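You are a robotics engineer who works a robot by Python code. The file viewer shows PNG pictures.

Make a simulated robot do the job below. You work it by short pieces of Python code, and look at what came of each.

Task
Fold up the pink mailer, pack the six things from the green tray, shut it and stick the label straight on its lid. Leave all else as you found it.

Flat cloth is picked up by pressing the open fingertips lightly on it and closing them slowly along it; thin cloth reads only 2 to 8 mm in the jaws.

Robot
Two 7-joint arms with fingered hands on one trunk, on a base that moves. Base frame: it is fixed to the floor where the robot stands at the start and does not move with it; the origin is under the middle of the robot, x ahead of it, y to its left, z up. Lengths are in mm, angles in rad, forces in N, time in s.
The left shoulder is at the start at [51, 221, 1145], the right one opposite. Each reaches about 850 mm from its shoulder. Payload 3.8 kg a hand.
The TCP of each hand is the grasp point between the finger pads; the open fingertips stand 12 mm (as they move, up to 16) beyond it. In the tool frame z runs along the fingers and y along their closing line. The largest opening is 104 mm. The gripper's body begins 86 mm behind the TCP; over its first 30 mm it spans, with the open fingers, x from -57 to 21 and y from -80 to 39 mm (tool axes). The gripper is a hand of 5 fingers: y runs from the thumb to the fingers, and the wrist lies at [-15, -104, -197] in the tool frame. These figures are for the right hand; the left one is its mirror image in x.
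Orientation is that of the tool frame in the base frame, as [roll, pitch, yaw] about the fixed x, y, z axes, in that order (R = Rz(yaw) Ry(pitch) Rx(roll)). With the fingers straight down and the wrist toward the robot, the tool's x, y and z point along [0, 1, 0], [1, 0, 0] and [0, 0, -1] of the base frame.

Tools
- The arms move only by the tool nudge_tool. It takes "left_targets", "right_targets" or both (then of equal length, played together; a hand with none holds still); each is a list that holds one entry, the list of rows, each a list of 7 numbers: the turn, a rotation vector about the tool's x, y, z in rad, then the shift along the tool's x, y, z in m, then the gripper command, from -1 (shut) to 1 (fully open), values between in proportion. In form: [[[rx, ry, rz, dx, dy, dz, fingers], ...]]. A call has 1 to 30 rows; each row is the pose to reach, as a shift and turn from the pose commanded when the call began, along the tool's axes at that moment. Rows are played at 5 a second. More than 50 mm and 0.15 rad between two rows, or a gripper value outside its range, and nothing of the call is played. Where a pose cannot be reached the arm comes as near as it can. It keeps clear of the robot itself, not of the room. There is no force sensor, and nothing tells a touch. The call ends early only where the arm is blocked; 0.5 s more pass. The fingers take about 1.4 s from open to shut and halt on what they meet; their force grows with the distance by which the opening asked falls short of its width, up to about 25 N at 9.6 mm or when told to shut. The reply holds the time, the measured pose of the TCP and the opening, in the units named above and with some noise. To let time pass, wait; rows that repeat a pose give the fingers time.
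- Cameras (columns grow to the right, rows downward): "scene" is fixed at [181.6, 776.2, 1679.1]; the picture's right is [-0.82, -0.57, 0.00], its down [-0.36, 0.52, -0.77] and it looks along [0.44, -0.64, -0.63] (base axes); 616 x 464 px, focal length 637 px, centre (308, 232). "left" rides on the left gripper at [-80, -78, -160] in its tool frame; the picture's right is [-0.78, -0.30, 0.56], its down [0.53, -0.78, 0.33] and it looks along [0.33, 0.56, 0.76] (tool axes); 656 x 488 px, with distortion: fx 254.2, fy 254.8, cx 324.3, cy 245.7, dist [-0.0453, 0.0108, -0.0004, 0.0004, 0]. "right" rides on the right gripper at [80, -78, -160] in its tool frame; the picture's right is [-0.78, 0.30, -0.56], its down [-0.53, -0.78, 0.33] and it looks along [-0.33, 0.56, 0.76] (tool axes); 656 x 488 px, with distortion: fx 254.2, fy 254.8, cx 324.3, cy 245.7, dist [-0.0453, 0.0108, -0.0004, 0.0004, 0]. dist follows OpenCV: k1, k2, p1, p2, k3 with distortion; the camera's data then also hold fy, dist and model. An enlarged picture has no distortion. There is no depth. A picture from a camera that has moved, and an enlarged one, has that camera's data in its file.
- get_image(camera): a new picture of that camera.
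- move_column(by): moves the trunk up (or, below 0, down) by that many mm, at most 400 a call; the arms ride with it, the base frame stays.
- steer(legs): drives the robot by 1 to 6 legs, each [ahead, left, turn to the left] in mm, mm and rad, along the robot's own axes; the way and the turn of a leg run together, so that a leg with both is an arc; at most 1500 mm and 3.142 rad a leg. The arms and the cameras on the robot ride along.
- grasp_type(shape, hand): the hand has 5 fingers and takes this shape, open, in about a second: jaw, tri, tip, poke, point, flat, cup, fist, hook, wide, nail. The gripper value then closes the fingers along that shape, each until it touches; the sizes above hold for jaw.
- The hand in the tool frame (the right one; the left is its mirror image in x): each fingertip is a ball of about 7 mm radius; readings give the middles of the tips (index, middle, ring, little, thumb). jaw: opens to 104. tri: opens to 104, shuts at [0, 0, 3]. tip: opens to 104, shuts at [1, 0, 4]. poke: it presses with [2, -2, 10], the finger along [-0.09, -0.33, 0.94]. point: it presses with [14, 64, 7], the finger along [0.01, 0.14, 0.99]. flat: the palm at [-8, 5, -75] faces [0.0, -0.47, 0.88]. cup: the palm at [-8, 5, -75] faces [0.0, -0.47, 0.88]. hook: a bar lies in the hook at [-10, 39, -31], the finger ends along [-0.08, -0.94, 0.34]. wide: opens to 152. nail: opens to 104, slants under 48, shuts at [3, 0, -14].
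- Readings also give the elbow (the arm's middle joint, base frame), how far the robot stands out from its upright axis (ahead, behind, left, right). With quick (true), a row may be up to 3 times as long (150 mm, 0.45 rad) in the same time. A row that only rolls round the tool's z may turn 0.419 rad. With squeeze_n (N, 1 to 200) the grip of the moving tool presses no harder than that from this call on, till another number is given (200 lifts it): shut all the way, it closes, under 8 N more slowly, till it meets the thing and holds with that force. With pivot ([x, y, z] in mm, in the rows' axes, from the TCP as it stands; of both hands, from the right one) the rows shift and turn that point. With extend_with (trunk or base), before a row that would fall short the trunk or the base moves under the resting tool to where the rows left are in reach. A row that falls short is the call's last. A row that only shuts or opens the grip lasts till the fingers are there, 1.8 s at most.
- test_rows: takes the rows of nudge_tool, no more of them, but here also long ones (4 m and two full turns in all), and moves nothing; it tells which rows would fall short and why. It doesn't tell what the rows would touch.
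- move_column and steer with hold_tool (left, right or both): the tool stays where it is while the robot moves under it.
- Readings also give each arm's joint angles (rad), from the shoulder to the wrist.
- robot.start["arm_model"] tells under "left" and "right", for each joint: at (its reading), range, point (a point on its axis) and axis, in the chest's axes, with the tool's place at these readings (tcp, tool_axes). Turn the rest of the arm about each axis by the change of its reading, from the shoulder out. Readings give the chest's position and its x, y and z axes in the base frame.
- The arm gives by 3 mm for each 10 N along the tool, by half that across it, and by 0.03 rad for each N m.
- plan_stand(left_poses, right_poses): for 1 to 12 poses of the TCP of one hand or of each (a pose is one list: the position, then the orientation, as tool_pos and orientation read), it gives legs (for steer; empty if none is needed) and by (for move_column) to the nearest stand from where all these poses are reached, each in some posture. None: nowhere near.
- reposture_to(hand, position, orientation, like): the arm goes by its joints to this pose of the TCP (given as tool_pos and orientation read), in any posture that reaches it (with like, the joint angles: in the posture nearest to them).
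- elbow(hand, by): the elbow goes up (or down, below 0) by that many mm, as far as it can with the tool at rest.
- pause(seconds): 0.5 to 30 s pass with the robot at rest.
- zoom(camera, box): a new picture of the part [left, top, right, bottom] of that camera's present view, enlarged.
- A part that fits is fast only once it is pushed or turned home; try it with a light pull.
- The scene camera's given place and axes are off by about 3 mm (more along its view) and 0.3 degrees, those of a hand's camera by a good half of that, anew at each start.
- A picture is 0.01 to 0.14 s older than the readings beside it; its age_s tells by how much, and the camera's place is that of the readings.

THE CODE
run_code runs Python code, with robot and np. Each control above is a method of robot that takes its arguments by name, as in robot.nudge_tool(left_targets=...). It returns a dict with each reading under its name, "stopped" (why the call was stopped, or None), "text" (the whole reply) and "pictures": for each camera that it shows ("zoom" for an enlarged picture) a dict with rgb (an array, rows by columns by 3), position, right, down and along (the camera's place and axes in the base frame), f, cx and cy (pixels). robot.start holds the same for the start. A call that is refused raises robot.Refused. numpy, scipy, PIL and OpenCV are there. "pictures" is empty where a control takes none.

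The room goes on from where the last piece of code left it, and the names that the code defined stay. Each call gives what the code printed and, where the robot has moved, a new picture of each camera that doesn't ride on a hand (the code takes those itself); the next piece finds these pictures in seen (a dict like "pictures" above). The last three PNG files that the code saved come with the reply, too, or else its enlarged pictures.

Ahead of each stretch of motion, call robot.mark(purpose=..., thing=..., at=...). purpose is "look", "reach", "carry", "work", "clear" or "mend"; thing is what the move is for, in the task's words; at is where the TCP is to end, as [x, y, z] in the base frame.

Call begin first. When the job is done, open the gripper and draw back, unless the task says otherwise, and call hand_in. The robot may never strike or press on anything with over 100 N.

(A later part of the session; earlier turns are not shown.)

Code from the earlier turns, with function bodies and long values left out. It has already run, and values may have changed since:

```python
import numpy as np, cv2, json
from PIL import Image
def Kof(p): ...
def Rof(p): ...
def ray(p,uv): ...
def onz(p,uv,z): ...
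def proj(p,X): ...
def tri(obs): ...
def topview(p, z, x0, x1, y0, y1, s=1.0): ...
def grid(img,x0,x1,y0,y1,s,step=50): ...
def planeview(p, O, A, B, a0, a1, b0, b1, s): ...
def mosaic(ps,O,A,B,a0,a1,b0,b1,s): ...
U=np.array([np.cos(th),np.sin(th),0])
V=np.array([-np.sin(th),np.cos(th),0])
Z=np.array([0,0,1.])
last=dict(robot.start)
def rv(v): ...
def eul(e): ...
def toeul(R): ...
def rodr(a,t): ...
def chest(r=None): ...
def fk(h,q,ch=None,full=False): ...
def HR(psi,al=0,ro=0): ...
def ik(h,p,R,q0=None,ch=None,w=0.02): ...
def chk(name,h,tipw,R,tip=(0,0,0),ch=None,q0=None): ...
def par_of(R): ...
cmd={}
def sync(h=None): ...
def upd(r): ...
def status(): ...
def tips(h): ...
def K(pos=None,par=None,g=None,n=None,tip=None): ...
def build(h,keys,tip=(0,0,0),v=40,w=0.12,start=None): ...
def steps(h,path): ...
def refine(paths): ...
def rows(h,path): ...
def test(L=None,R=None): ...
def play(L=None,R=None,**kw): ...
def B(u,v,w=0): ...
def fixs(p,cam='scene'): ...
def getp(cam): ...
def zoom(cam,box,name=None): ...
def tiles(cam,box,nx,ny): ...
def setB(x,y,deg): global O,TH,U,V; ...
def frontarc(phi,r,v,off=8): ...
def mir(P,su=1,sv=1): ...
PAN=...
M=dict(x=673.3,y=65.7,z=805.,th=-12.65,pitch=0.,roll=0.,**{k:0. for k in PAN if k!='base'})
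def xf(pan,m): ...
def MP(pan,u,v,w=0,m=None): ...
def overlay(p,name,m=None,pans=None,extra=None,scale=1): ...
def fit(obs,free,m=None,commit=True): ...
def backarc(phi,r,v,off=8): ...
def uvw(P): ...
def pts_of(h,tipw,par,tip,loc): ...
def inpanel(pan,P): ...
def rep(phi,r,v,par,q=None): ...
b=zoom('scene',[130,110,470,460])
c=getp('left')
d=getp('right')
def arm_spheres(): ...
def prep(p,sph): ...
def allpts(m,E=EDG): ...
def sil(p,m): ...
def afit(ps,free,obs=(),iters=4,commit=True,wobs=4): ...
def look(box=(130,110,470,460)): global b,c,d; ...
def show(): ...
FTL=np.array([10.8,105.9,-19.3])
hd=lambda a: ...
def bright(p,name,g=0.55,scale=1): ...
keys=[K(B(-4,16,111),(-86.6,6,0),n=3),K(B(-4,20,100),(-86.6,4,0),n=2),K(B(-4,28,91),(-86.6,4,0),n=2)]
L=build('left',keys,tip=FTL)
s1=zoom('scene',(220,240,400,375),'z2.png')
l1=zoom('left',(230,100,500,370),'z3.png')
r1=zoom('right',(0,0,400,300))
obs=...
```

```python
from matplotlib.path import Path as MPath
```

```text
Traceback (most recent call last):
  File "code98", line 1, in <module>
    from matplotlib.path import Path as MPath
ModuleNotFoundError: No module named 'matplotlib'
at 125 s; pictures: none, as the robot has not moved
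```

```python
JO=np.array([[6,59,3],[-11,59,4],[-28,60,0],[-43,57,-19],[0,-60,2]],float);JS=np.array([[6,7,4],[-11,7,4],[-27,8,0],[-42,10,-12],[0,-8,3]],float)
def jaw_sph(h,g):
    t=(g+1)/2;T=JS+(JO-JS)*t;S=[];nm=[]
    for i in range(4):
        k=np.array([T[i,0]*1.05,22,-72.]);m=np.array([T[i,0],30+34*t,-30.-8*t])
        for p,r,n in((T[i],7.5,'tip'),((T[i]+m)/2,9,'dist'),(m,10,'mid'),((m+k)/2,10,'prox'),(k,12,'kn')): S.append(np.r_[p,r]);nm.append(f'f{i}{n}')
    m=np.array([3,-25-33*t,-35.]);k=np.array([5,-42,-88.])
    for p,r,n in((T[4],8,'tip'),((T[4]+m)/2,9.5,'dist'),(m,12,'mid'),((m+k)/2,15,'prox'),(k,18,'base')): S.append(np.r_[p,r]);nm.append('th'+n)
    for s_,n in(([-5,-10,-95,27],'palm1'),([-33,-10,-95,25],'palm2'),([-15,-50,-130,38],'body'),([-15,-104,-197,50],'wrist'),([80,-78,-160,28],'cam')): S.append(np.array(s_,float));nm.append(n)
    S=np.array(S)
    if h=='left': S[:,0]*=-1
    return S,nm
def pandist(pan,P,m=None):
    R_,t=xf(pan,m or M);Q=(np.array(P)-t)@R_;poly=np.array(PAN[pan][3],np.float32)
    dd=np.array([max(0,-cv2.pointPolygonTest(poly,(float(q[0]),float(q[1])),True)) for q in Q])
    return np.hypot(dd,Q[:,2]+1)-1
def clear(h,path,m=None,pans=None,sph=None,top=2):
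    for i,s_ in enumerate(path):
        S,nm=sph(h,s_['g']) if sph else jaw_sph(h,s_['g'])
        P=s_['p']+S[:,:3]@s_['R'].T;res=[]
        for pan in pans or PAN:
            dd=pandist(pan,P,m[i] if isinstance(m,list) else m)-S[:,3];j=dd.argmin();res.append((round(float(dd[j])),pan,nm[j]))
        j=(P[:,2]-S[:,3]).argmin()
        print(i,uvw(s_['p']).round(),sorted(res)[:top],'low',round(P[j,2]-S[j,3]),nm[j])
def lidpt(phi,s_,v,off=0):
    a=np.radians(phi);return B(79+s_*np.cos(a)-off*np.sin(a),v,s_*np.sin(a)+off*np.cos(a))
M['ebL']=105
keysR=[K(B(-18,-36,26),(13,13,0),-0.8,n=1),K(B(-5,-110,75),(10,10,18),-0.3),K(B(85,-215,115),(5,5,48),0.7),K(B(165,-212,122),(3,0,66),1.0),K(B(178,-160,124),(3,0,68),1.0,n=2)]
Rp=build('right',keysR)
clear('right',Rp)
test(None,Rp)
```

```text
0 [-18. -36.  26.] [(12, 'base', 'thtip'), (35, 'front', 'thbase')] low 817 thtip
1 [-16. -50.  42.] [(28, 'base', 'thtip'), (45, 'front', 'thprox')] low 833 thtip
2 [-14. -69.  55.] [(40, 'base', 'thtip'), (54, 'front', 'thmid')] low 845 thtip
3 [-10. -90.  66.] [(51, 'base', 'thtip'), (57, 'oR', 'f2tip')] low 856 thtip
4 [  -5. -110.   75.] [(61, 'base', 'thtip'), (62, 'oR', 'thtip')] low 865 thtip
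5 [   3. -130.   84.] [(69, 'oR', 'thtip'), (70, 'base', 'thtip')] low 874 thtip
6 [  15. -153.   92.] [(67, 'ebR', 'f2tip'), (77, 'oR', 'f2tip')] low 881 f2tip
7 [  31. -175.  100.] [(55, 'ebR', 'f2tip'), (72, 'flR', 'f0tip')] low 887 f2tip
8 [  48. -195.  106.] [(50, 'ebR', 'f2tip'), (62, 'flR', 'f0tip')] low 891 f2tip
9 [  67. -209.  111.] [(51, 'flR', 'f0tip'), (54, 'ebR', 'f2tip')] low 894 f2tip
10 [  85. -215.  115.] [(39, 'flR', 'f0tip'), (61, 'ebR', 'f2tip')] low 895 f2tip
11 [ 106. -216.  117.] [(26, 'flR', 'f0tip'), (70, 'ebR', 'f2tip')] low 893 f3tip
12 [ 130. -216.  119.] [(21, 'flR', 'f0tip'), (78, 'ebR', 'thtip')] low 891 f3tip
13 [ 151. -214.  121.] [(26, 'flR', 'f0tip'), (72, 'ebR', 'thtip')] low 889 f3tip
14 [ 165. -212.  122.] [(31, 'flR', 'f0tip'), (69, 'ebR', 'thtip')] low 888 f3tip
15 [ 173. -194.  123.] [(27, 'flR', 'f0tip'), (63, 'ebR', 'thtip')] low 888 f3tip
16 [ 178. -160.  124.] [(19, 'flR', 'f0prox'), (48, 'lid', 'f0tip')] low 889 f3tip
17 rows; every row is in reach
right fingertips at the last pose, as now bent (base frame): [[811.0, -97.0, 934.0], [812.0, -103.0, 919.0], [813.0, -113.0, 905.0], [816.0, -129.0, 896.0], [786.0, -101.0, 929.0]]
at 125 s; pictures: scene
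```

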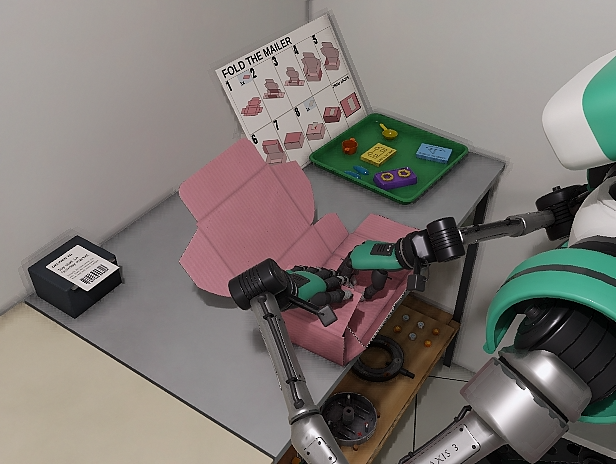

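```python
keysR=[K(B(-18,-36,26),(13,13,0),-0.8,n=1),K(B(5,-125,80),(9,9,25),-0.1,n=4),K(B(105,-213,116),(4,3,55),0.9,n=5),K(B(155,-205,122),(3,0,66),1.0,n=2),K(B(166,-160,124),(3,0,68),1.0,n=2)]
Rp=build('right',keysR)
clear('right',Rp[8:])
robot.mark(purpose='reach',thing='pink mailer: right lid flap (to hold the back wall upright)',at=[float(x) for x in Rp[-1]['p']])
play(None,Rp)
ps=look();afit([b,c,d],['x','y','th','back','lid','front'],iters=4);show()
s1=zoom('scene',(220,200,440,375),'z1.png')
```

```text
0 [  81. -206.  111.] [(34, 'flR', 'f0tip'), (52, 'ebR', 'f2tip')] low 890 f2tip
1 [ 105. -213.  116.] [(23, 'flR', 'f0tip'), (68, 'ebR', 'f2tip')] low 891 f3tip
2 [ 134. -211.  120.] [(18, 'flR', 'f0tip'), (77, 'ebR', 'thtip')] low 889 f3tip
3 [ 155. -205.  122.] [(20, 'flR', 'f0tip'), (70, 'ebR', 'thtip')] low 888 f3tip
4 [ 162. -188.  123.] [(18, 'flR', 'f0tip'), (65, 'ebR', 'thtip')] low 888 f3tip
5 [ 166. -160.  124.] [(15, 'flR', 'f0mid'), (42, 'lid', 'f0tip')] low 889 f3tip
NOTE ["right joints allow a turn about the tool's z of: [1.92, -1.047]"]
left pos [590.7 179.3 871.7] par [-86.6   4.3   0.3] dev [-2.6 -1.6  2.3] [-0.004 -0.006  0.001] open 0.0 q [ 0.64  0.86 -0.49  1.91  1.57 -1.4  -0.87]
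right pos [ 787.4 -103.2  928.3] par [ 2.9 -0.1 67.9] dev [-2.2 -0.4 -0.7] [-0.002  0.001  0.   ] open 95.3 q [ 0.76  0.58 -0.43  1.33  1.7  -0.87  0.29]
{'x': 612.2, 'y': 55.5, 'th': 1.0, 'back': 47.4, 'lid': 3.6, 'front': 62.6} pts [203, 235, 120] median 2.45
at 131 s; pictures: scene, z2.png, z3.png, z1.png
```

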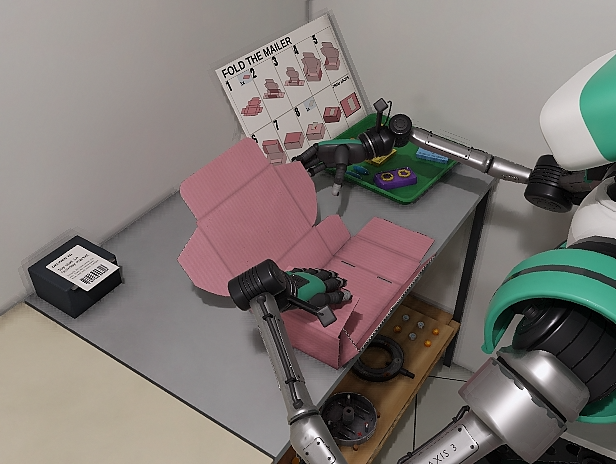

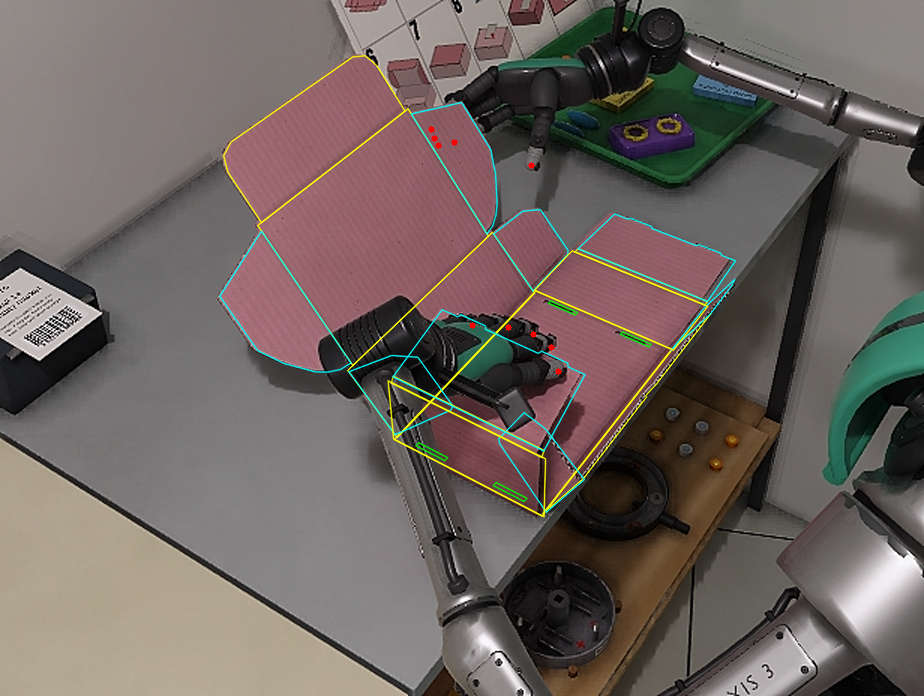

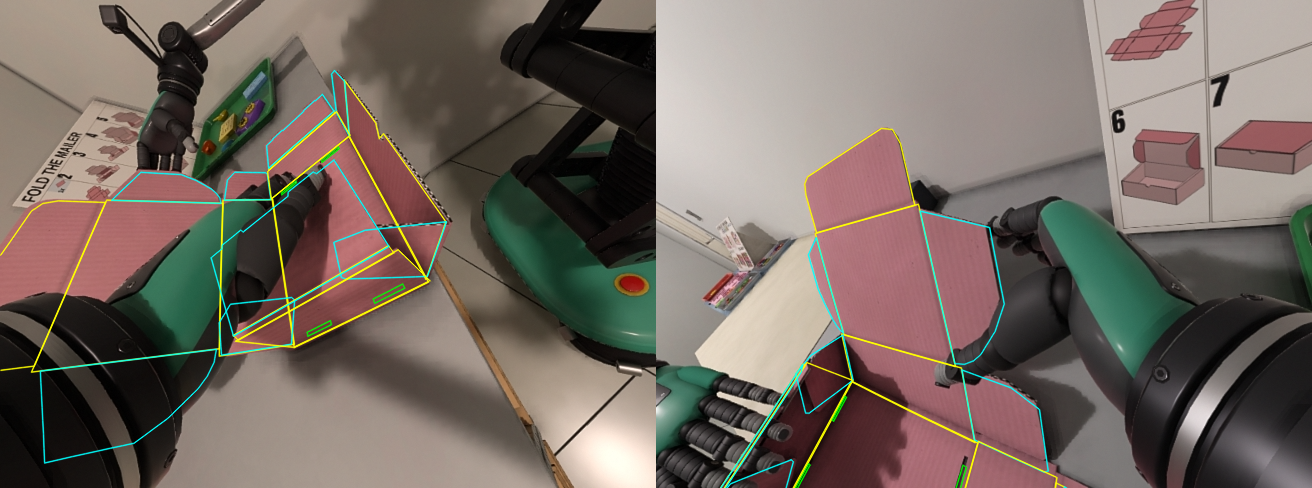

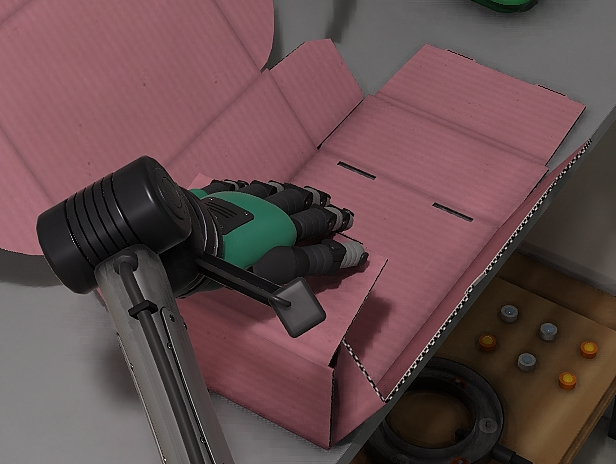

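```python
l1=zoom('left',(230,100,500,370),'z3.png')
r1=zoom('right',(0,260,340,488));bright(r1,'z2.png',0.7)
Image.fromarray(s1['rgb']).save('z1.png')
```

```text
at 133 s; pictures: z3.png, z2.png, z1.png
```

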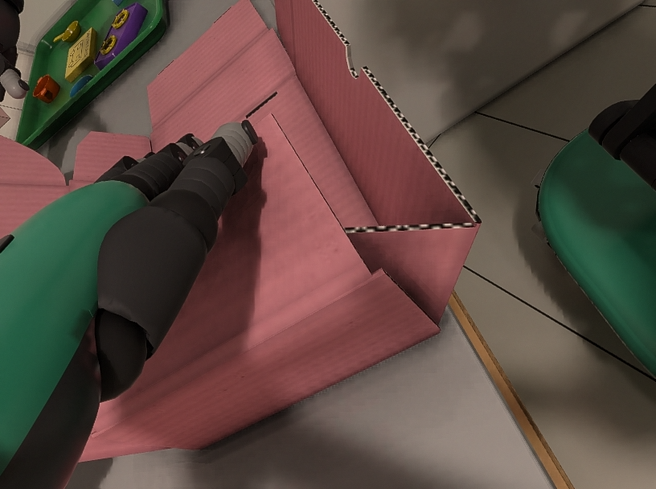

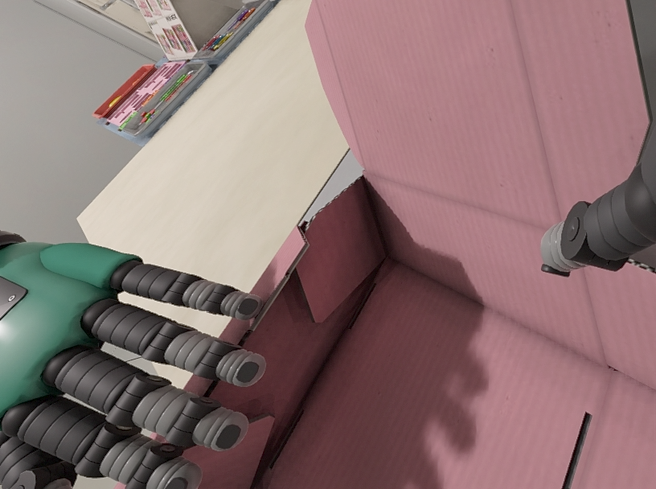

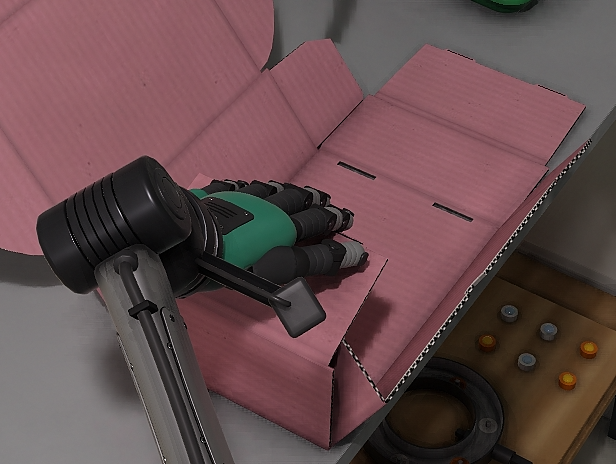

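```python
obs=[(l1,'oL',(-80.5,123.5,-2),(438,329)),(l1,'oL',(-80.5,201,-2),(381,270)),(l1,'iL',(-73.5,283.5,-2),(272,115)),(l1,'front',(-156.5,120,-1),(479,223)),
(s1,'iL',(-73.5,283.5,-2),(388,260)),(s1,'oL',(-80.5,201,-2),(333,369)),(s1,'oL',(-80.5,123.5,-2),(330,447)),(s1,'front',(-156.5,120,-1),(384,401)),(s1,'base',(-42,-116.5,0),(453,212)),(s1,'base',(42,-116.5,0),(357,171)),(s1,'iR',(73.5,-283.5,0),(427,44)),
(r1,'ebL',(85,195,0),(321,322)),(r1,'iL',(73.5,283.5,0),(307,246)),(r1,'base',(58,-116.5,0),(588,413)),(r1,'back',(157,120,0),(364,176)),(r1,'back',(79,120,0),(387,257))]
fit(obs,['x','y','th','oL','sL','iL','front','back','ebL'])
print(uvw(tips('left')).round(),uvw(tips('right')).round())
print(uvw(np.array([MP('iL',0,283.5,-2),MP('iL',0,207.5,-2),MP('oL',0,201,-2)])).round())
```

```text
{'x': 616.0, 'y': 57.6, 'th': 1.2, 'oL': 91.1, 'sL': 36.1, 'iL': 37.6, 'front': 60.2, 'back': 49.0, 'ebL': 121.2} res mm [3.6 3.1 2.9 2.7 1.1 1.  2.6 2.9 0.1 0.9 2.  2.  2.5 4.5 3.7 4.6]
[[-31.  27.  99.]
 [ -8.  19.  95.]
 [ 13.  27.  99.]
 [ 36.  52. 108.]
 [-61.  67. 118.]] [[ 226. -158.  128.]
 [ 227. -164.  112.]
 [ 227. -172.   97.]
 [ 222. -194.   90.]
 [ 108. -165.  123.]]
[[  0.  45. 103.]
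 [  0. 118.  83.]
 [  0. 123.  77.]]
at 133 s; pictures: none, as the robot has not moved
```

```python
IDXR=np.array([6,59,3.])
keysR=[K(lidpt(50,194,-146,-9.5),(1.5,0,68),n=2),K(lidpt(62,190,-145,-9.5),(1.2,0,69),n=2),K(lidpt(75,185,-145,-9.5),(1.2,0,70),n=2),K(lidpt(87,182,-145,-9.5),(1.2,0,70),n=3)]
Rp=build('right',keysR,tip=IDXR)
t0=cmd['left']['p']+cmd['left']['R']@FTL;print(uvw(t0))
L=build('left',[K(t0,n=6),K(t0-5*Z-1*V,(-88,9,0),n=3)],tip=FTL)
test(L,Rp)
robot.mark(purpose='work',thing='pink mailer: back wall',at=[float(x) for x in Rp[-1]['p']])
play(L,Rp)
M.update(back=86,ebL=95,lid=0)
ps=look();afit([b,c,d],['x','y','th','back','lid','front','sL'],iters=4);show()
r1=zoom('right',(0,200,380,488));bright(r1,'z1.png',0.7);
```

```text
[-5.309 19.94  91.   ]
9 rows; every row is in reach
left fingertips at the last pose, as now bent (base frame): [[585.0, 85.0, 895.0], [607.0, 77.0, 892.0], [629.0, 86.0, 895.0], [650.0, 110.0, 904.0], [554.0, 127.0, 911.0]]
right fingertips at the last pose, as now bent (base frame): [[714.0, -86.0, 988.0], [715.0, -91.0, 971.0], [715.0, -100.0, 956.0], [713.0, -123.0, 949.0], [596.0, -92.0, 983.0]]
NOTE ["left joints allow a turn about the tool's z of: [2.443, -2.269]", "right joints allow a turn about the tool's z of: [2.618, -3.142]"]
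left pos [592.4 177.3 857.3] par [-88.    9.2   0.5] dev [-3.5 -0.2  1.9] [-0.003 -0.009  0.   ] open 0.0 q [ 0.58  0.84 -0.46  1.86  1.63 -1.36 -0.99]
right pos [656.9 -92.  983.6] par [ 0.6 -0.2 69.8] dev [-1.2 -0.5  2. ] [-0.003  0.001 -0.006] open 94.6 q [ 0.35  0.96 -0.28  2.03  1.63 -0.62  0.72]
{'x': 605.0, 'y': 63.9, 'th': -2.2, 'back': 73.8, 'lid': 13.4, 'front': 66.2, 'sL': 57.4} pts [285, 215, 111] median 2.27
at 140 s; pictures: scene, z2.png, z3.png, z1.png
```

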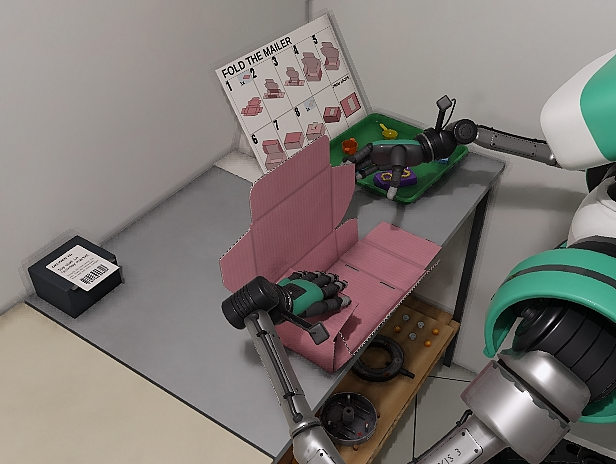

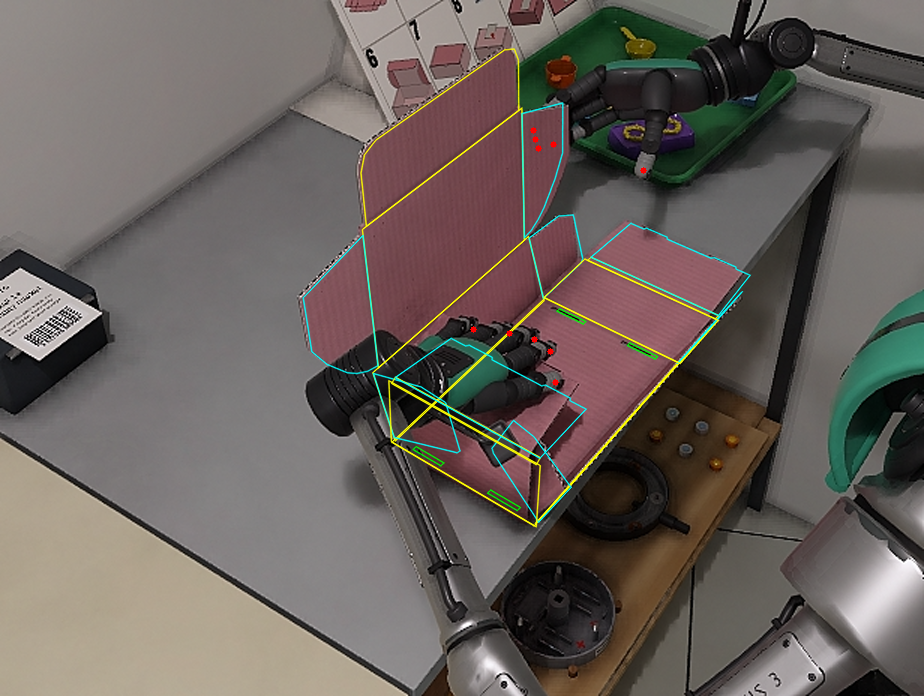

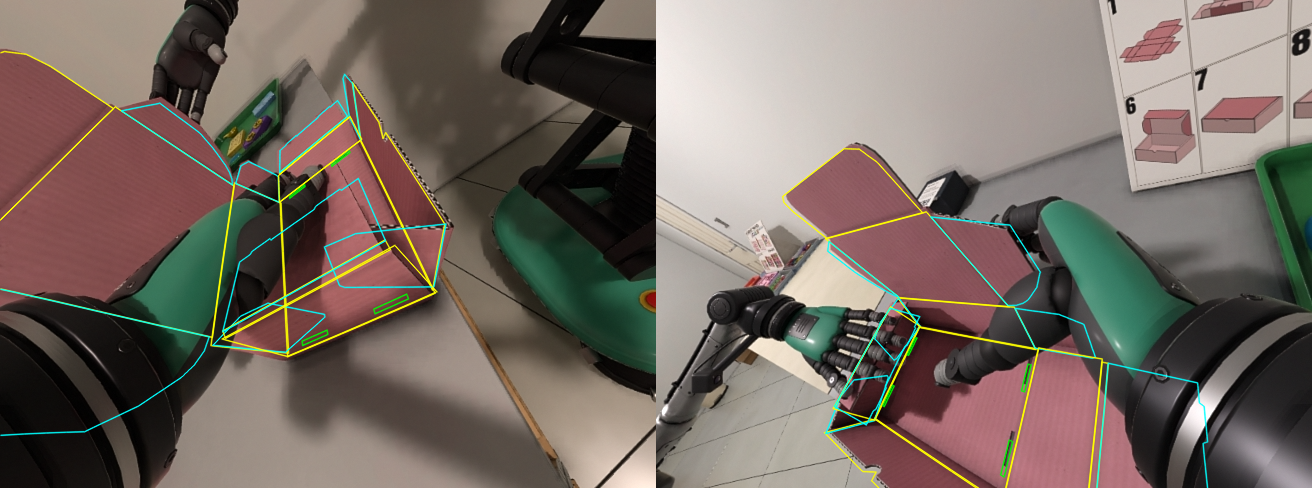

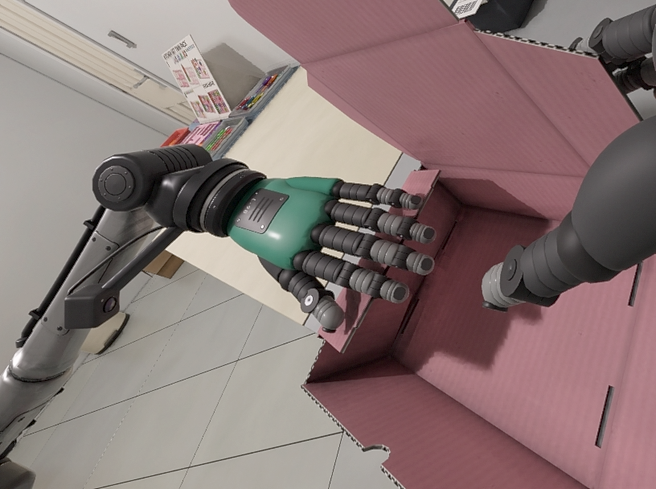

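```python
s1=zoom('scene',(220,200,440,375),'z1.png')
l1=zoom('left',(200,100,500,380),'z3.png')
r1=zoom('right',(150,270,330,450));bright(r1,'z2.png',0.6,scale=1.5);
```

```text
at 142 s; pictures: z1.png, z3.png, z2.png
```

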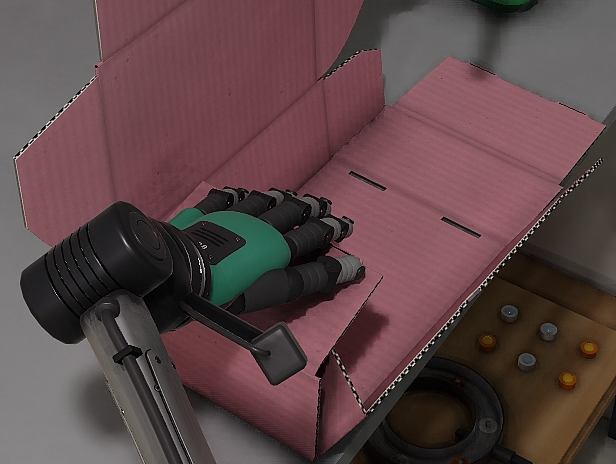

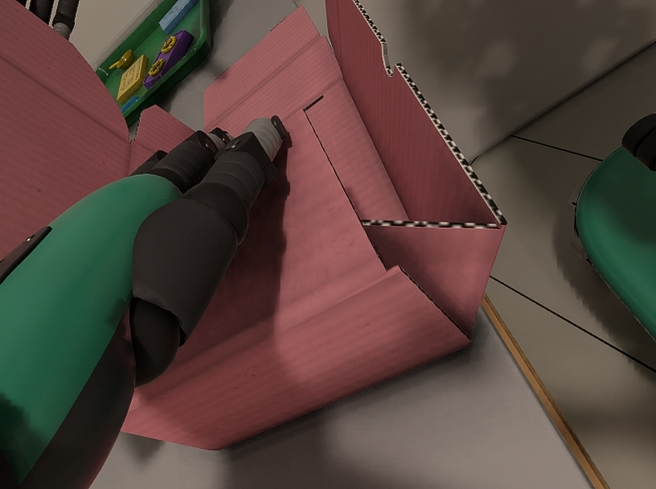

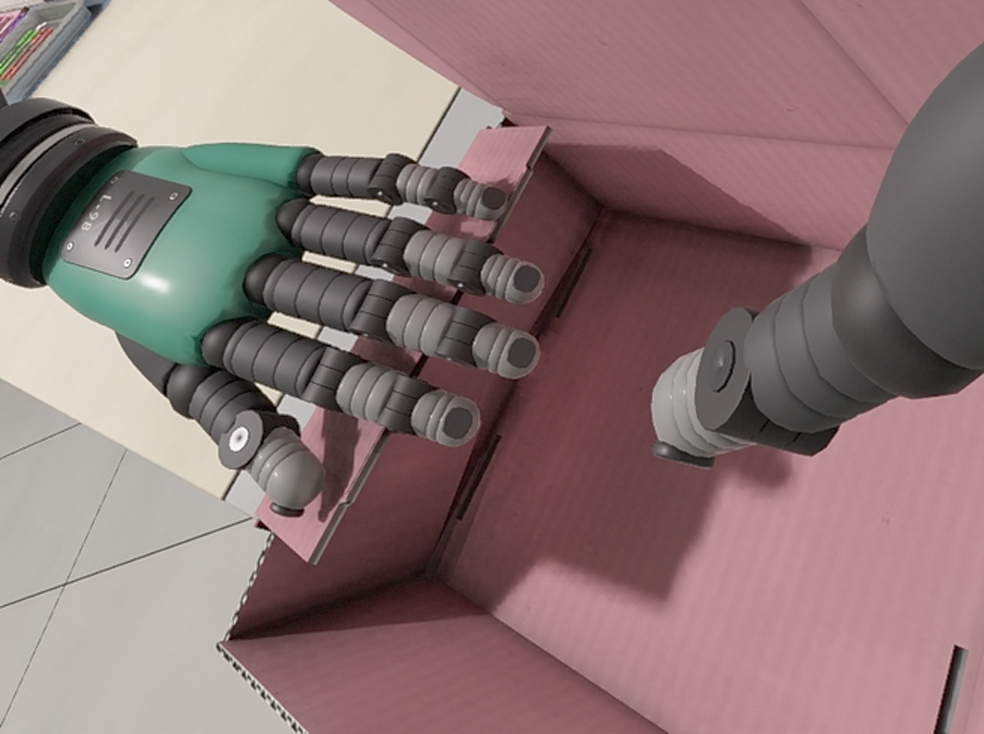

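```python
k=1/1.5
obs=[(l1,'oL',(-80.5,123.5,-2),(470,343)),(l1,'oL',(-80.5,201,-2),(397,265)),(l1,'iL',(-73.5,283.5,-2),(304,110)),(l1,'front',(-156.5,120,-1),(506,225)),(l1,'oL',(80.5,123.5,-2),(218,449)),
(s1,'iL',(-73.5,283.5,-2),(383,277)),(s1,'oL',(-80.5,201,-2),(322,376)),(s1,'oL',(-80.5,123.5,-2),(314,460)),(s1,'front',(-156.5,120,-1),(366,412)),(s1,'base',(-42,-116.5,0),(462,227)),(s1,'base',(42,-116.5,0),(368,181)),(s1,'iR',(73.5,-283.5,0),(448,57)),(s1,'back',(157,-120,0),(322,79)),
(r1,'iL',(73.5,283.5,-1),(550*k,128*k)),(r1,'iL',(-73.5,283.5,-1),(315*k,564*k)),(r1,'base',(-26,-116.5,0),(961*k,648*k)),(r1,'back',(157,120,0),(506*k,120*k)),(r1,'back',(79,120,0),(603*k,209*k)),(r1,'front',(-156.5,120,-1),(220*k,644*k)),(r1,'base',(26,116.5,0),(559*k,316*k)),(r1,'base',(-58,116.5,0),(461*k,518*k))]
M.update(sL=38)
fit(obs,['x','y','th','pitch','oL','sL','iL','front','back'])
print(uvw(tips('left')).round(),uvw(tips('right')).round())
print(uvw(np.array([MP('iL',0,283.5,-2),MP('iL',0,207.5,-2),MP('oL',0,201,-2)])).round())
afit([b,c,d],['lid','flR','flL'],iters=4);
```

```text
{'x': 611.6, 'y': 64.1, 'th': -2.6, 'pitch': -0.1, 'oL': 91.9, 'sL': 9.9, 'iL': 68.2, 'front': 62.4, 'back': 82.8} res mm [3.7 4.3 3.7 6.3 6.7 0.5 1.4 0.4 1.3 1.3 1.7 0.9 2.5 1.6 3.2 3.  5.8 0.2 5.4 2.9 3.9]
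[[-29.  20.  94.]
 [ -6.  12.  89.]
 [ 15.  22.  93.]
 [ 36.  47. 104.]
 [-61.  60. 108.]] [[ 110. -146.  181.]
 [ 111. -151.  167.]
 [ 112. -159.  152.]
 [ 110. -182.  145.]
 [  -8. -157.  178.]]
[[ -0.  45.  97.]
 [ -0. 119.  84.]
 [ -0. 122.  77.]]
{'lid': 2.2, 'flR': 5.6, 'flL': -370.1} pts [193, 190, 122] median 3.42
at 142 s; pictures: none, as the robot has not moved
```

```python
M['flL']=-10;M['flR']=2
print(robot.start['arm_model']['right'].keys() if isinstance(robot.start['arm_model']['right'],dict) else '')
for k_,v_ in robot.start['arm_model']['right'].items(): print(k_,v_)
print(last['chest position'] if 'chest position' in last else [k for k in last])
for al in(0,8,15):
  for psi in(-3,-15):
    for nm,P in(('high',B(-62,-35,88)),('low',B(-81,-35,50))):
        chk(f'{nm} al{al} psi{psi}','right',P,HR(psi,al,0),q0=np.array([0.59,0.54,-1.03,2.16,-0.03,-1.33,0.96]))
```

```text
dict_keys(['at', 'range', 'point', 'axis', 'slides', 'tcp', 'tool_axes'])
at [0.51103, -0.14382, -0.32515, 2.23786, -0.24278, -2.00277, 0.1768]
range [[-1.15192, 2.96706], [-0.40143, 2.56563], [-2.56563, 2.56563], [0.03491, 2.51327], [-2.86234, 2.86234], [-2.00713, 2.00713], [-3.00197, 3.00197]]
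point [[39.7, -152.2, 0.2], [39.7, -221.2, 0.2], [82.2, -208.6, -75.4], [204.9, -170.0, -236.9], [265.7, -144.1, -150.2], [339.8, -108.5, 57.1], [378.9, -108.5, 18.4]]
axis [[0.0, -1.0, -0.0001], [-0.8721, 0.0, -0.4893], [0.4842, 0.1433, -0.8631], [0.345, -0.9378, 0.0378], [0.3321, 0.1597, 0.9296], [0.1239, -0.9844, 0.1248], [0.7102, 0.0001, -0.704]]
slides [False, False, False, False, False, False, False]
tcp [471.5, -93.5, -123.1]
tool_axes [[-0.0001, 1.0, 0.0001], [0.9896, 0.0001, 0.1435], [0.1435, 0.0001, -0.9896]]
[162.6, 23.8, 1150.3]
high al0 psi-3         err   0.0  0.00 q [ 1.52  0.48 -1.6   2.22  0.73 -1.71  1.74] elbow [ 469. -306. 1092.] wrist [ 443.   22. 1090.]
low al0 psi-3          err   0.1  0.00 q [ 1.3   0.47 -1.56  2.23  0.53 -1.77  1.7 ] elbow [ 453. -304. 1036.] wrist [ 424.   23. 1052.]
high al0 psi-15        err   0.0  0.00 q [ 1.74  0.37 -1.76  2.16  0.92 -1.71  2.06] elbow [ 484. -277. 1147.] wrist [ 443.   44. 1090.]
low al0 psi-15         err   0.0  0.00 q [ 0.12 -0.19 -0.78  2.18 -0.72 -1.81  0.67] elbow [ 215. -123.  861.] wrist [ 424.   45. 1052.]
high al8 psi-3         err   0.0  0.00 q [ 1.48  0.46 -1.64  2.27  0.54 -1.78  1.78] elbow [ 468. -301. 1080.] wrist [ 417.   24. 1074.]
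low al8 psi-3          err   0.0  0.00 q [ 0.18  0.06 -0.88  2.28 -0.55 -1.71  0.71] elbow [ 232. -194.  853.] wrist [ 398.   25. 1036.]
high al8 psi-15        err   0.0  0.00 q [ 0.18 -0.19 -0.82  2.19 -0.8  -1.8   0.66] elbow [ 233. -122.  863.] wrist [ 418.   51. 1074.]
low al8 psi-15         err   0.0  0.00 q [ 0.08 -0.11 -0.86  2.2  -0.81 -1.72  0.75] elbow [ 203. -143.  856.] wrist [ 399.   52. 1036.]
high al15 psi-3        err   0.0  0.00 q [ 0.26  0.07 -0.9   2.3  -0.59 -1.71  0.72] elbow [ 256. -196.  856.] wrist [ 396.   25. 1056.]
low al15 psi-3         err   0.0  0.00 q [ 0.31  0.24 -1.03  2.3  -0.54 -1.71  0.93] elbow [ 265. -242.  862.] wrist [ 377.   26. 1018.]
high al15 psi-15       err   0.0  0.00 q [ 0.16 -0.12 -0.89  2.21 -0.88 -1.72  0.73] elbow [ 224. -141.  858.] wrist [ 397.   57. 1056.]
low al15 psi-15        err   0.0  0.00 q [ 0.13  0.01 -0.96  2.2  -0.85 -1.71  0.88] elbow [ 216. -176.  852.] wrist [ 378.   58. 1018.]
at 142 s; pictures: none, as the robot has not moved
```

```python
p0=cmd['right']['p'].copy()
Rp=build('right',[K(p0+22*U-8*V-3*Z,n=2),K(p0+28*U-58*V-5*Z,(0,0,62),n=3)])
robot.mark(purpose='clear',thing='pink mailer: right lid flap',at=[float(x) for x in Rp[-1]['p']])
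play(None,Rp)
M.update(back=76,lid=0)
ps=look();afit([b,c,d],['x','y','th','back','lid','front'],iters=4);show()
r1=zoom('right',(130,250,350,450));bright(r1,'z1.png',0.6,scale=1.5);
```

```text
NOTE ["right joints allow a turn about the tool's z of: [2.967, -2.269]"]
left pos [593.7 178.1 857.2] par [-87.8   9.3   0.7] dev [-2.2  0.6  1.8] [-0.004 -0.012  0.004] open 95.8 q [ 0.58  0.85 -0.46  1.86  1.63 -1.35 -0.99]
right pos [ 679.7 -151.4  977.9] par [-0.2 -0.1 61.9] dev [-3.7 -0.7  1.3] [-0.001  0.001 -0.001] open 96.4 q [ 0.4   1.01 -0.23  1.91  1.7  -0.75  0.6 ]
{'x': 606.5, 'y': 63.1, 'th': -2.3, 'back': 80.3, 'lid': 3.9, 'front': 64.9} pts [236, 205, 155] median 2.3
at 146 s; pictures: scene, z2.png, z3.png, z1.png
```

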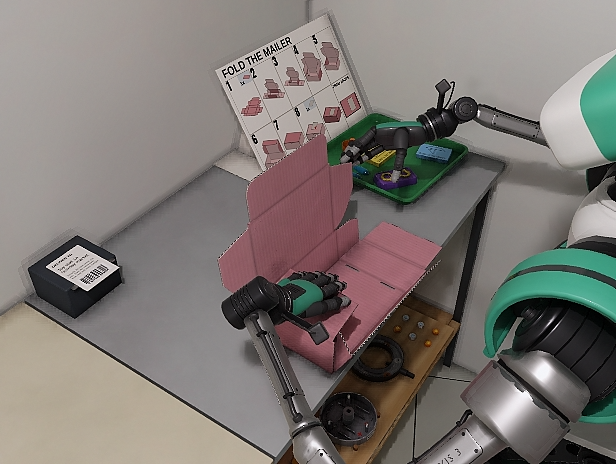

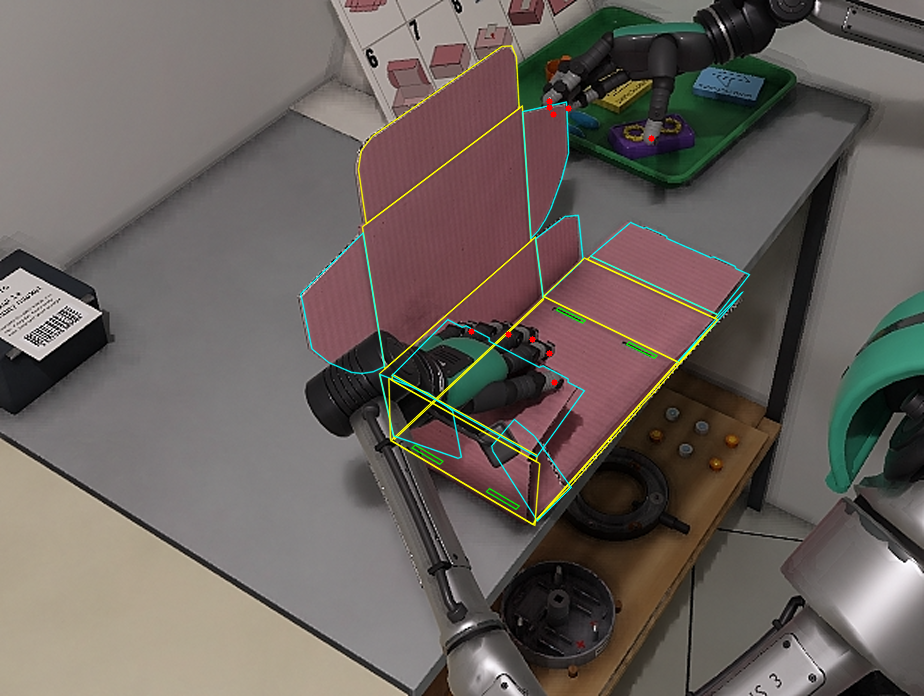

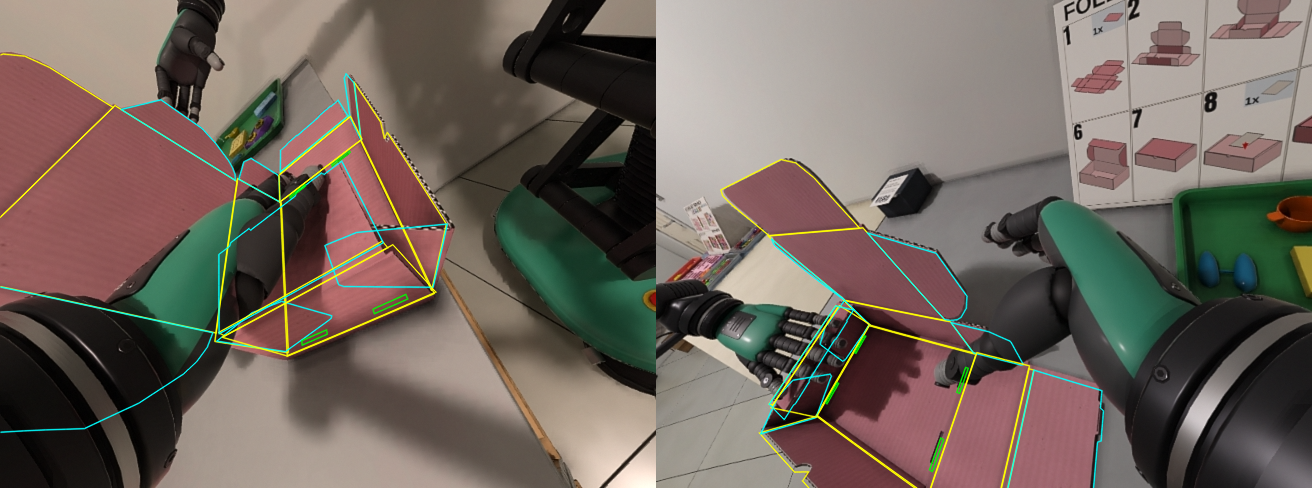

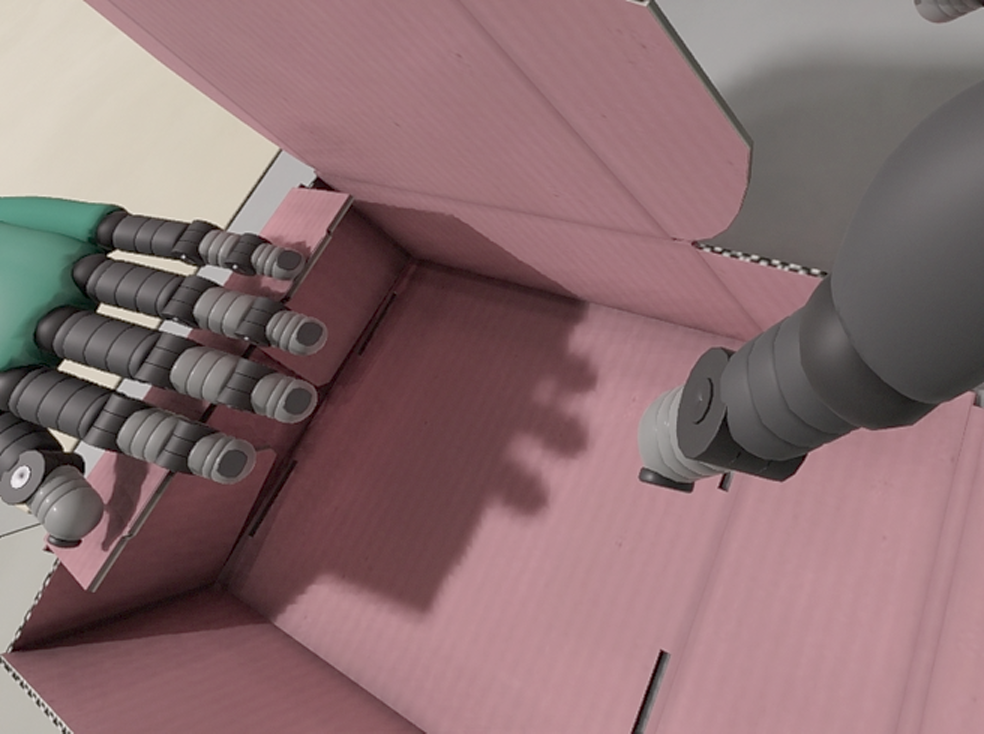

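```python
M.update(x=609,y=63.5,th=-2.4,front=62.5);setB(609,63.5,-2.4)
keysR=[K(B(0,-200,155),(-1,0,42),1.0,n=3),K(B(-42,-115,120),(-2,2,16),n=4),K(B(-70,-55,92),(-2.4,2,0),n=3),K(B(-82,-46,55),(-2.4,0,0),n=2),K(B(-84,-45,22),(-2.4,-2,0),n=2)]
Rp=build('right',keysR)
clear('right',Rp)
test(None,Rp)
```

```text
0 [  49. -210.  167.] [(15, 'flR', 'f0tip'), (81, 'lid', 'f0tip')] low 940 f3tip
1 [  20. -206.  161.] [(17, 'flR', 'f0tip'), (78, 'ebR', 'f2tip')] low 938 f2tip
2 [   0. -200.  155.] [(32, 'flR', 'f0tip'), (78, 'ebR', 'f2tip')] low 934 f2tip
3 [ -13. -187.  147.] [(41, 'flR', 'f0dist'), (75, 'ebR', 'f2tip')] low 929 f2tip
4 [ -24. -164.  139.] [(48, 'flR', 'f1mid'), (68, 'lid', 'f0tip')] low 924 f2tip
5 [ -33. -139.  129.] [(56, 'efR', 'thtip'), (56, 'flR', 'f2mid')] low 918 f2tip
6 [ -42. -115.  120.] [(42, 'front', 'thtip'), (43, 'efR', 'thtip')] low 912 f2tip
7 [-52. -92. 112.] [(31, 'front', 'thtip'), (42, 'efR', 'thtip')] low 904 thtip
8 [-62. -69. 103.] [(23, 'front', 'thtip'), (52, 'efR', 'thtip')] low 896 thtip
9 [-70. -55.  92.] [(16, 'front', 'thtip'), (62, 'efR', 'thtip')] low 885 thtip
10 [-77. -49.  75.] [(14, 'front', 'thtip'), (65, 'base', 'f1tip')] low 868 thtip
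11 [-82. -46.  55.] [(16, 'front', 'thdist'), (44, 'base', 'f1tip')] low 848 f1tip
12 [-83. -45.  38.] [(14, 'front', 'thmid'), (26, 'base', 'f1tip')] low 830 f1tip
13 [-84. -45.  22.] [(9, 'base', 'f1tip'), (9, 'front', 'thprox')] low 813 f1tip
14 rows; every row is in reach
right fingertips at the last pose, as now bent (base frame): [[577.0, 25.0, 823.0], [580.0, 8.0, 822.0], [579.0, -9.0, 825.0], [576.0, -24.0, 845.0], [462.0, 24.0, 830.0]]
at 149 s; pictures: scene
```

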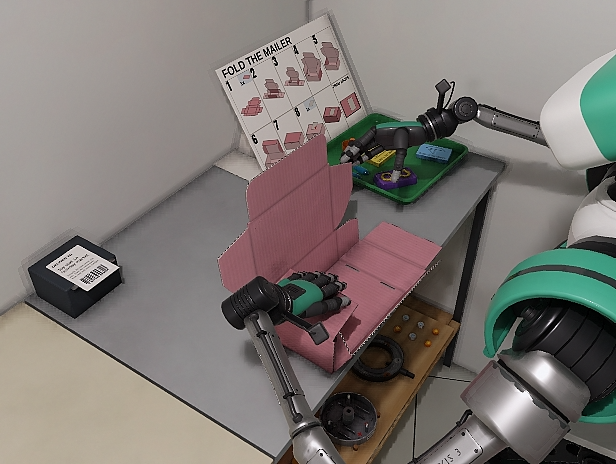

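```python
keysR=[K(B(0,-207,155),(-1,0,42),1.0,n=3),K(B(-42,-118,120),(-2,2,16),n=4),K(B(-70,-55,94),(-2.4,2,0),n=3),K(B(-82,-46,57),(-2.4,0,0),n=2),K(B(-84,-45,24),(-2.4,-2,0),n=2)]
Rp=build('right',keysR)
robot.mark(purpose='reach',thing='pink mailer: front wall',at=[float(x) for x in Rp[-1]['p']])
play(None,Rp)
ps=look();afit([b,c,d],['x','y','th','back','front'],iters=4);show()
l1=zoom('left',(260,40,480,260),'z1.png');print(uvw(tips('right')).round())
```

```text
NOTE ["right joints allow a turn about the tool's z of: [0.175, -4.538]"]
left pos [593.5 176.8 856.9] par [-87.7   9.1   0.5] dev [-2.4 -0.7  1.5] [-0.002 -0.009  0.006] open 95.8 q [ 0.58  0.84 -0.46  1.86  1.62 -1.35 -0.99]
right pos [521.   22.7 830.4] par [-2.6 -1.9  0.2] dev [-2.2  0.6  1.4] [ 0.003 -0.002 -0.004] open 96.4 q [ 0.82  0.46 -1.23  2.25  0.21 -1.85  1.35]
{'x': 605.2, 'y': 66.5, 'th': -2.2, 'back': 80.5, 'front': 66.8} pts [207, 164, 75] median 1.24
[[ -27.  -42.   20.]
 [ -24.  -58.   21.]
 [ -24.  -75.   22.]
 [ -26.  -90.   43.]
 [-142.  -47.   26.]]
at 154 s; pictures: scene, z2.png, z3.png, z1.png
```

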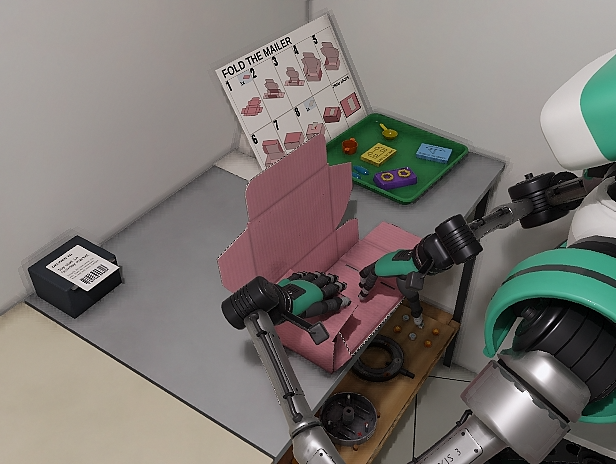

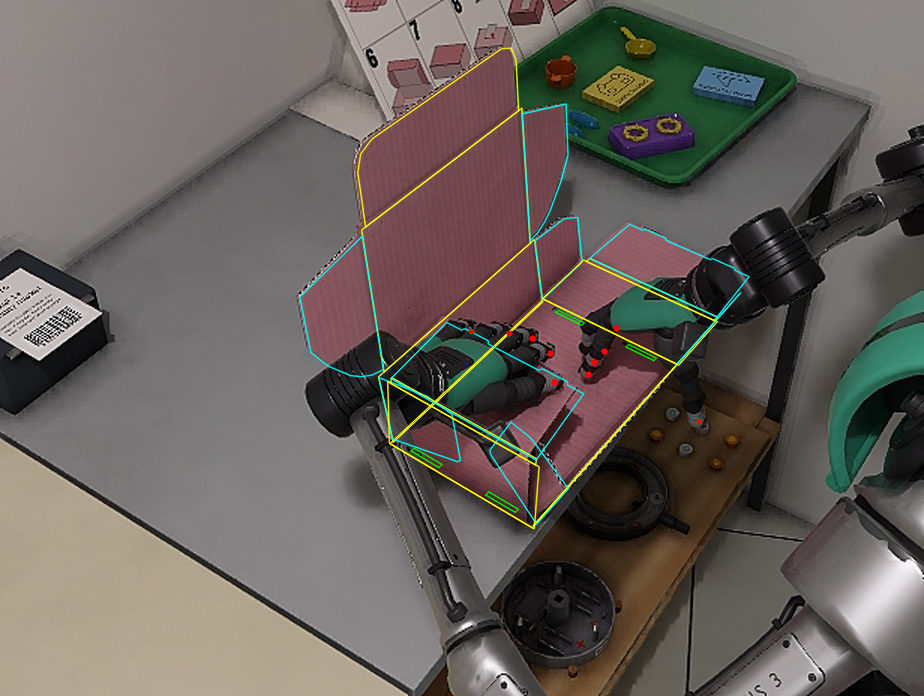

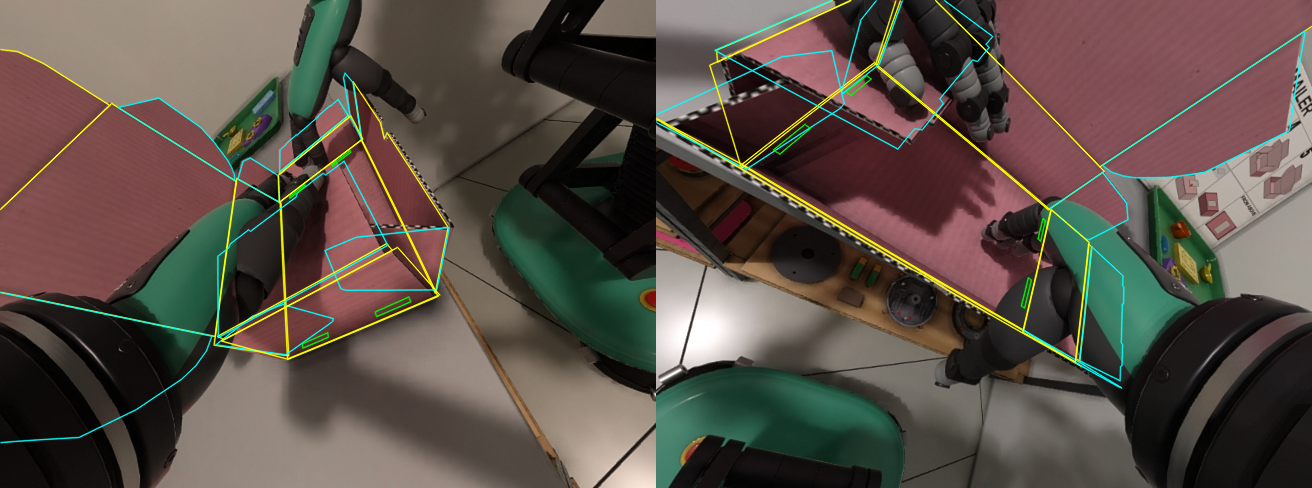

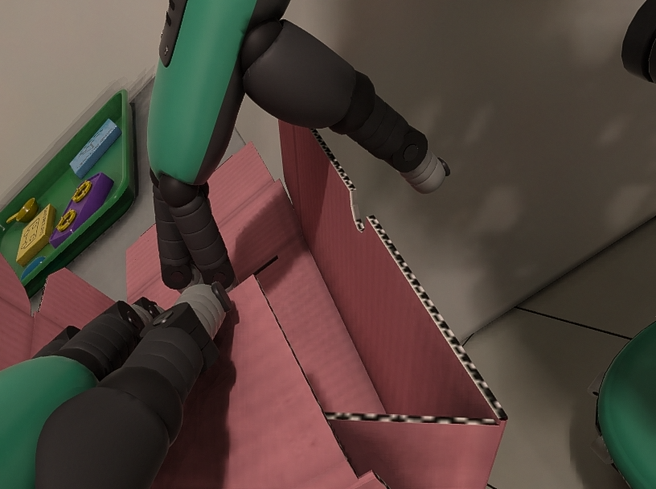

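```python
def handview(p,h,x=3,name='z1.png',s_=3):
    P=np.array(last[h+'_tool_pos']);R_=eul(last[h+'_orientation'])
    im=planeview(p,P+R_[:,0]*x,-R_[:,2],R_[:,1],-40,150,-110,100,s_).copy()
    im=(255*(im/255.)**0.6).astype(np.uint8)
    for yy in range(-100,101,20):
        cx=int((100-yy)*s_);cv2.line(im,(cx,0),(cx,im.shape[0]),(255,255,0) if yy==0 else (120,160,160),1);cv2.putText(im,str(yy),(cx+2,12),0,0.4,(255,255,0))
    for zz in range(-140,41,20):
        cy=int((150+zz)*s_);cv2.line(im,(0,cy),(im.shape[1],cy),(255,255,0) if zz==0 else (120,160,160),1);cv2.putText(im,str(zz),(2,cy-2),0,0.4,(255,255,0))
    return im,P,R_
im,P_,R_=handview(l1,'right')
for a_,col in((-79,(0,255,0)),(-156.5,(255,0,0))):
    q=(MP('front',a_,-45,-1)-P_)@R_;print(q.round());cv2.circle(im,(int((100-q[1])*3),int((150+q[2])*3)),4,col,-1)
Image.fromarray(im).save('z1.png')
```

```text
[ 2.  4. 27.]
[  2. -29. -44.]
at 154 s; pictures: z1.png
```

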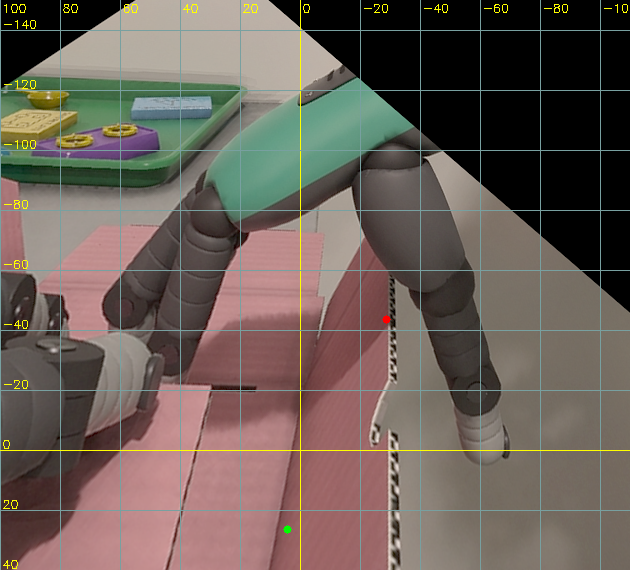

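```python
p0=cmd['right']['p'].copy()
Rp=build('right',[K(p0+[1,0,-2],(-2.4,-3,0),0.0,n=3),K(p0+[3,0,-4],(-2.4,-4,0),-0.9,n=4)])
robot.mark(purpose='work',thing='pink mailer: front wall',at=[float(x) for x in Rp[-1]['p']])
play(None,Rp+[dict(Rp[-1],g=-1.)])
M.update(front=82,efL=95)
ps=look();afit([b,c,d],['x','y','th','back','front'],iters=4);show()
l1=zoom('left',(260,40,520,330),'z1.png');print(uvw(tips('right')).round(),uvw(tips('left')).round())
```

```text
NOTE ["right joints allow a turn about the tool's z of: [0.175, -4.538]"]
left pos [593.4 176.6 856.4] par [-87.9   8.9   0.3] dev [-2.5 -0.9  1. ] [ 0.002 -0.005  0.002] open 95.8 q [ 0.58  0.84 -0.46  1.86  1.62 -1.36 -0.99]
right pos [525.   21.9 826.4] par [-2.7 -3.9  0.2] dev [-1.2 -0.2  1.4] [ 0.004 -0.001 -0.005] open 15.1 q [ 0.81  0.45 -1.2   2.22  0.25 -1.83  1.33]
{'x': 612.4, 'y': 66.6, 'th': -2.0, 'back': 80.8, 'front': 84.2} pts [165, 156, 100] median 1.56
[[-76. -43.  19.]
 [-75. -58.  19.]
 [-74. -75.  19.]
 [-72. -90.  32.]
 [-89. -46.  23.]] [[-29.  18.  91.]
 [ -5.   9.  88.]
 [ 15.  18.  91.]
 [ 36.  44.  99.]
 [-60.  58. 107.]]
at 157 s; pictures: scene, z2.png, z3.png, z1.png
```

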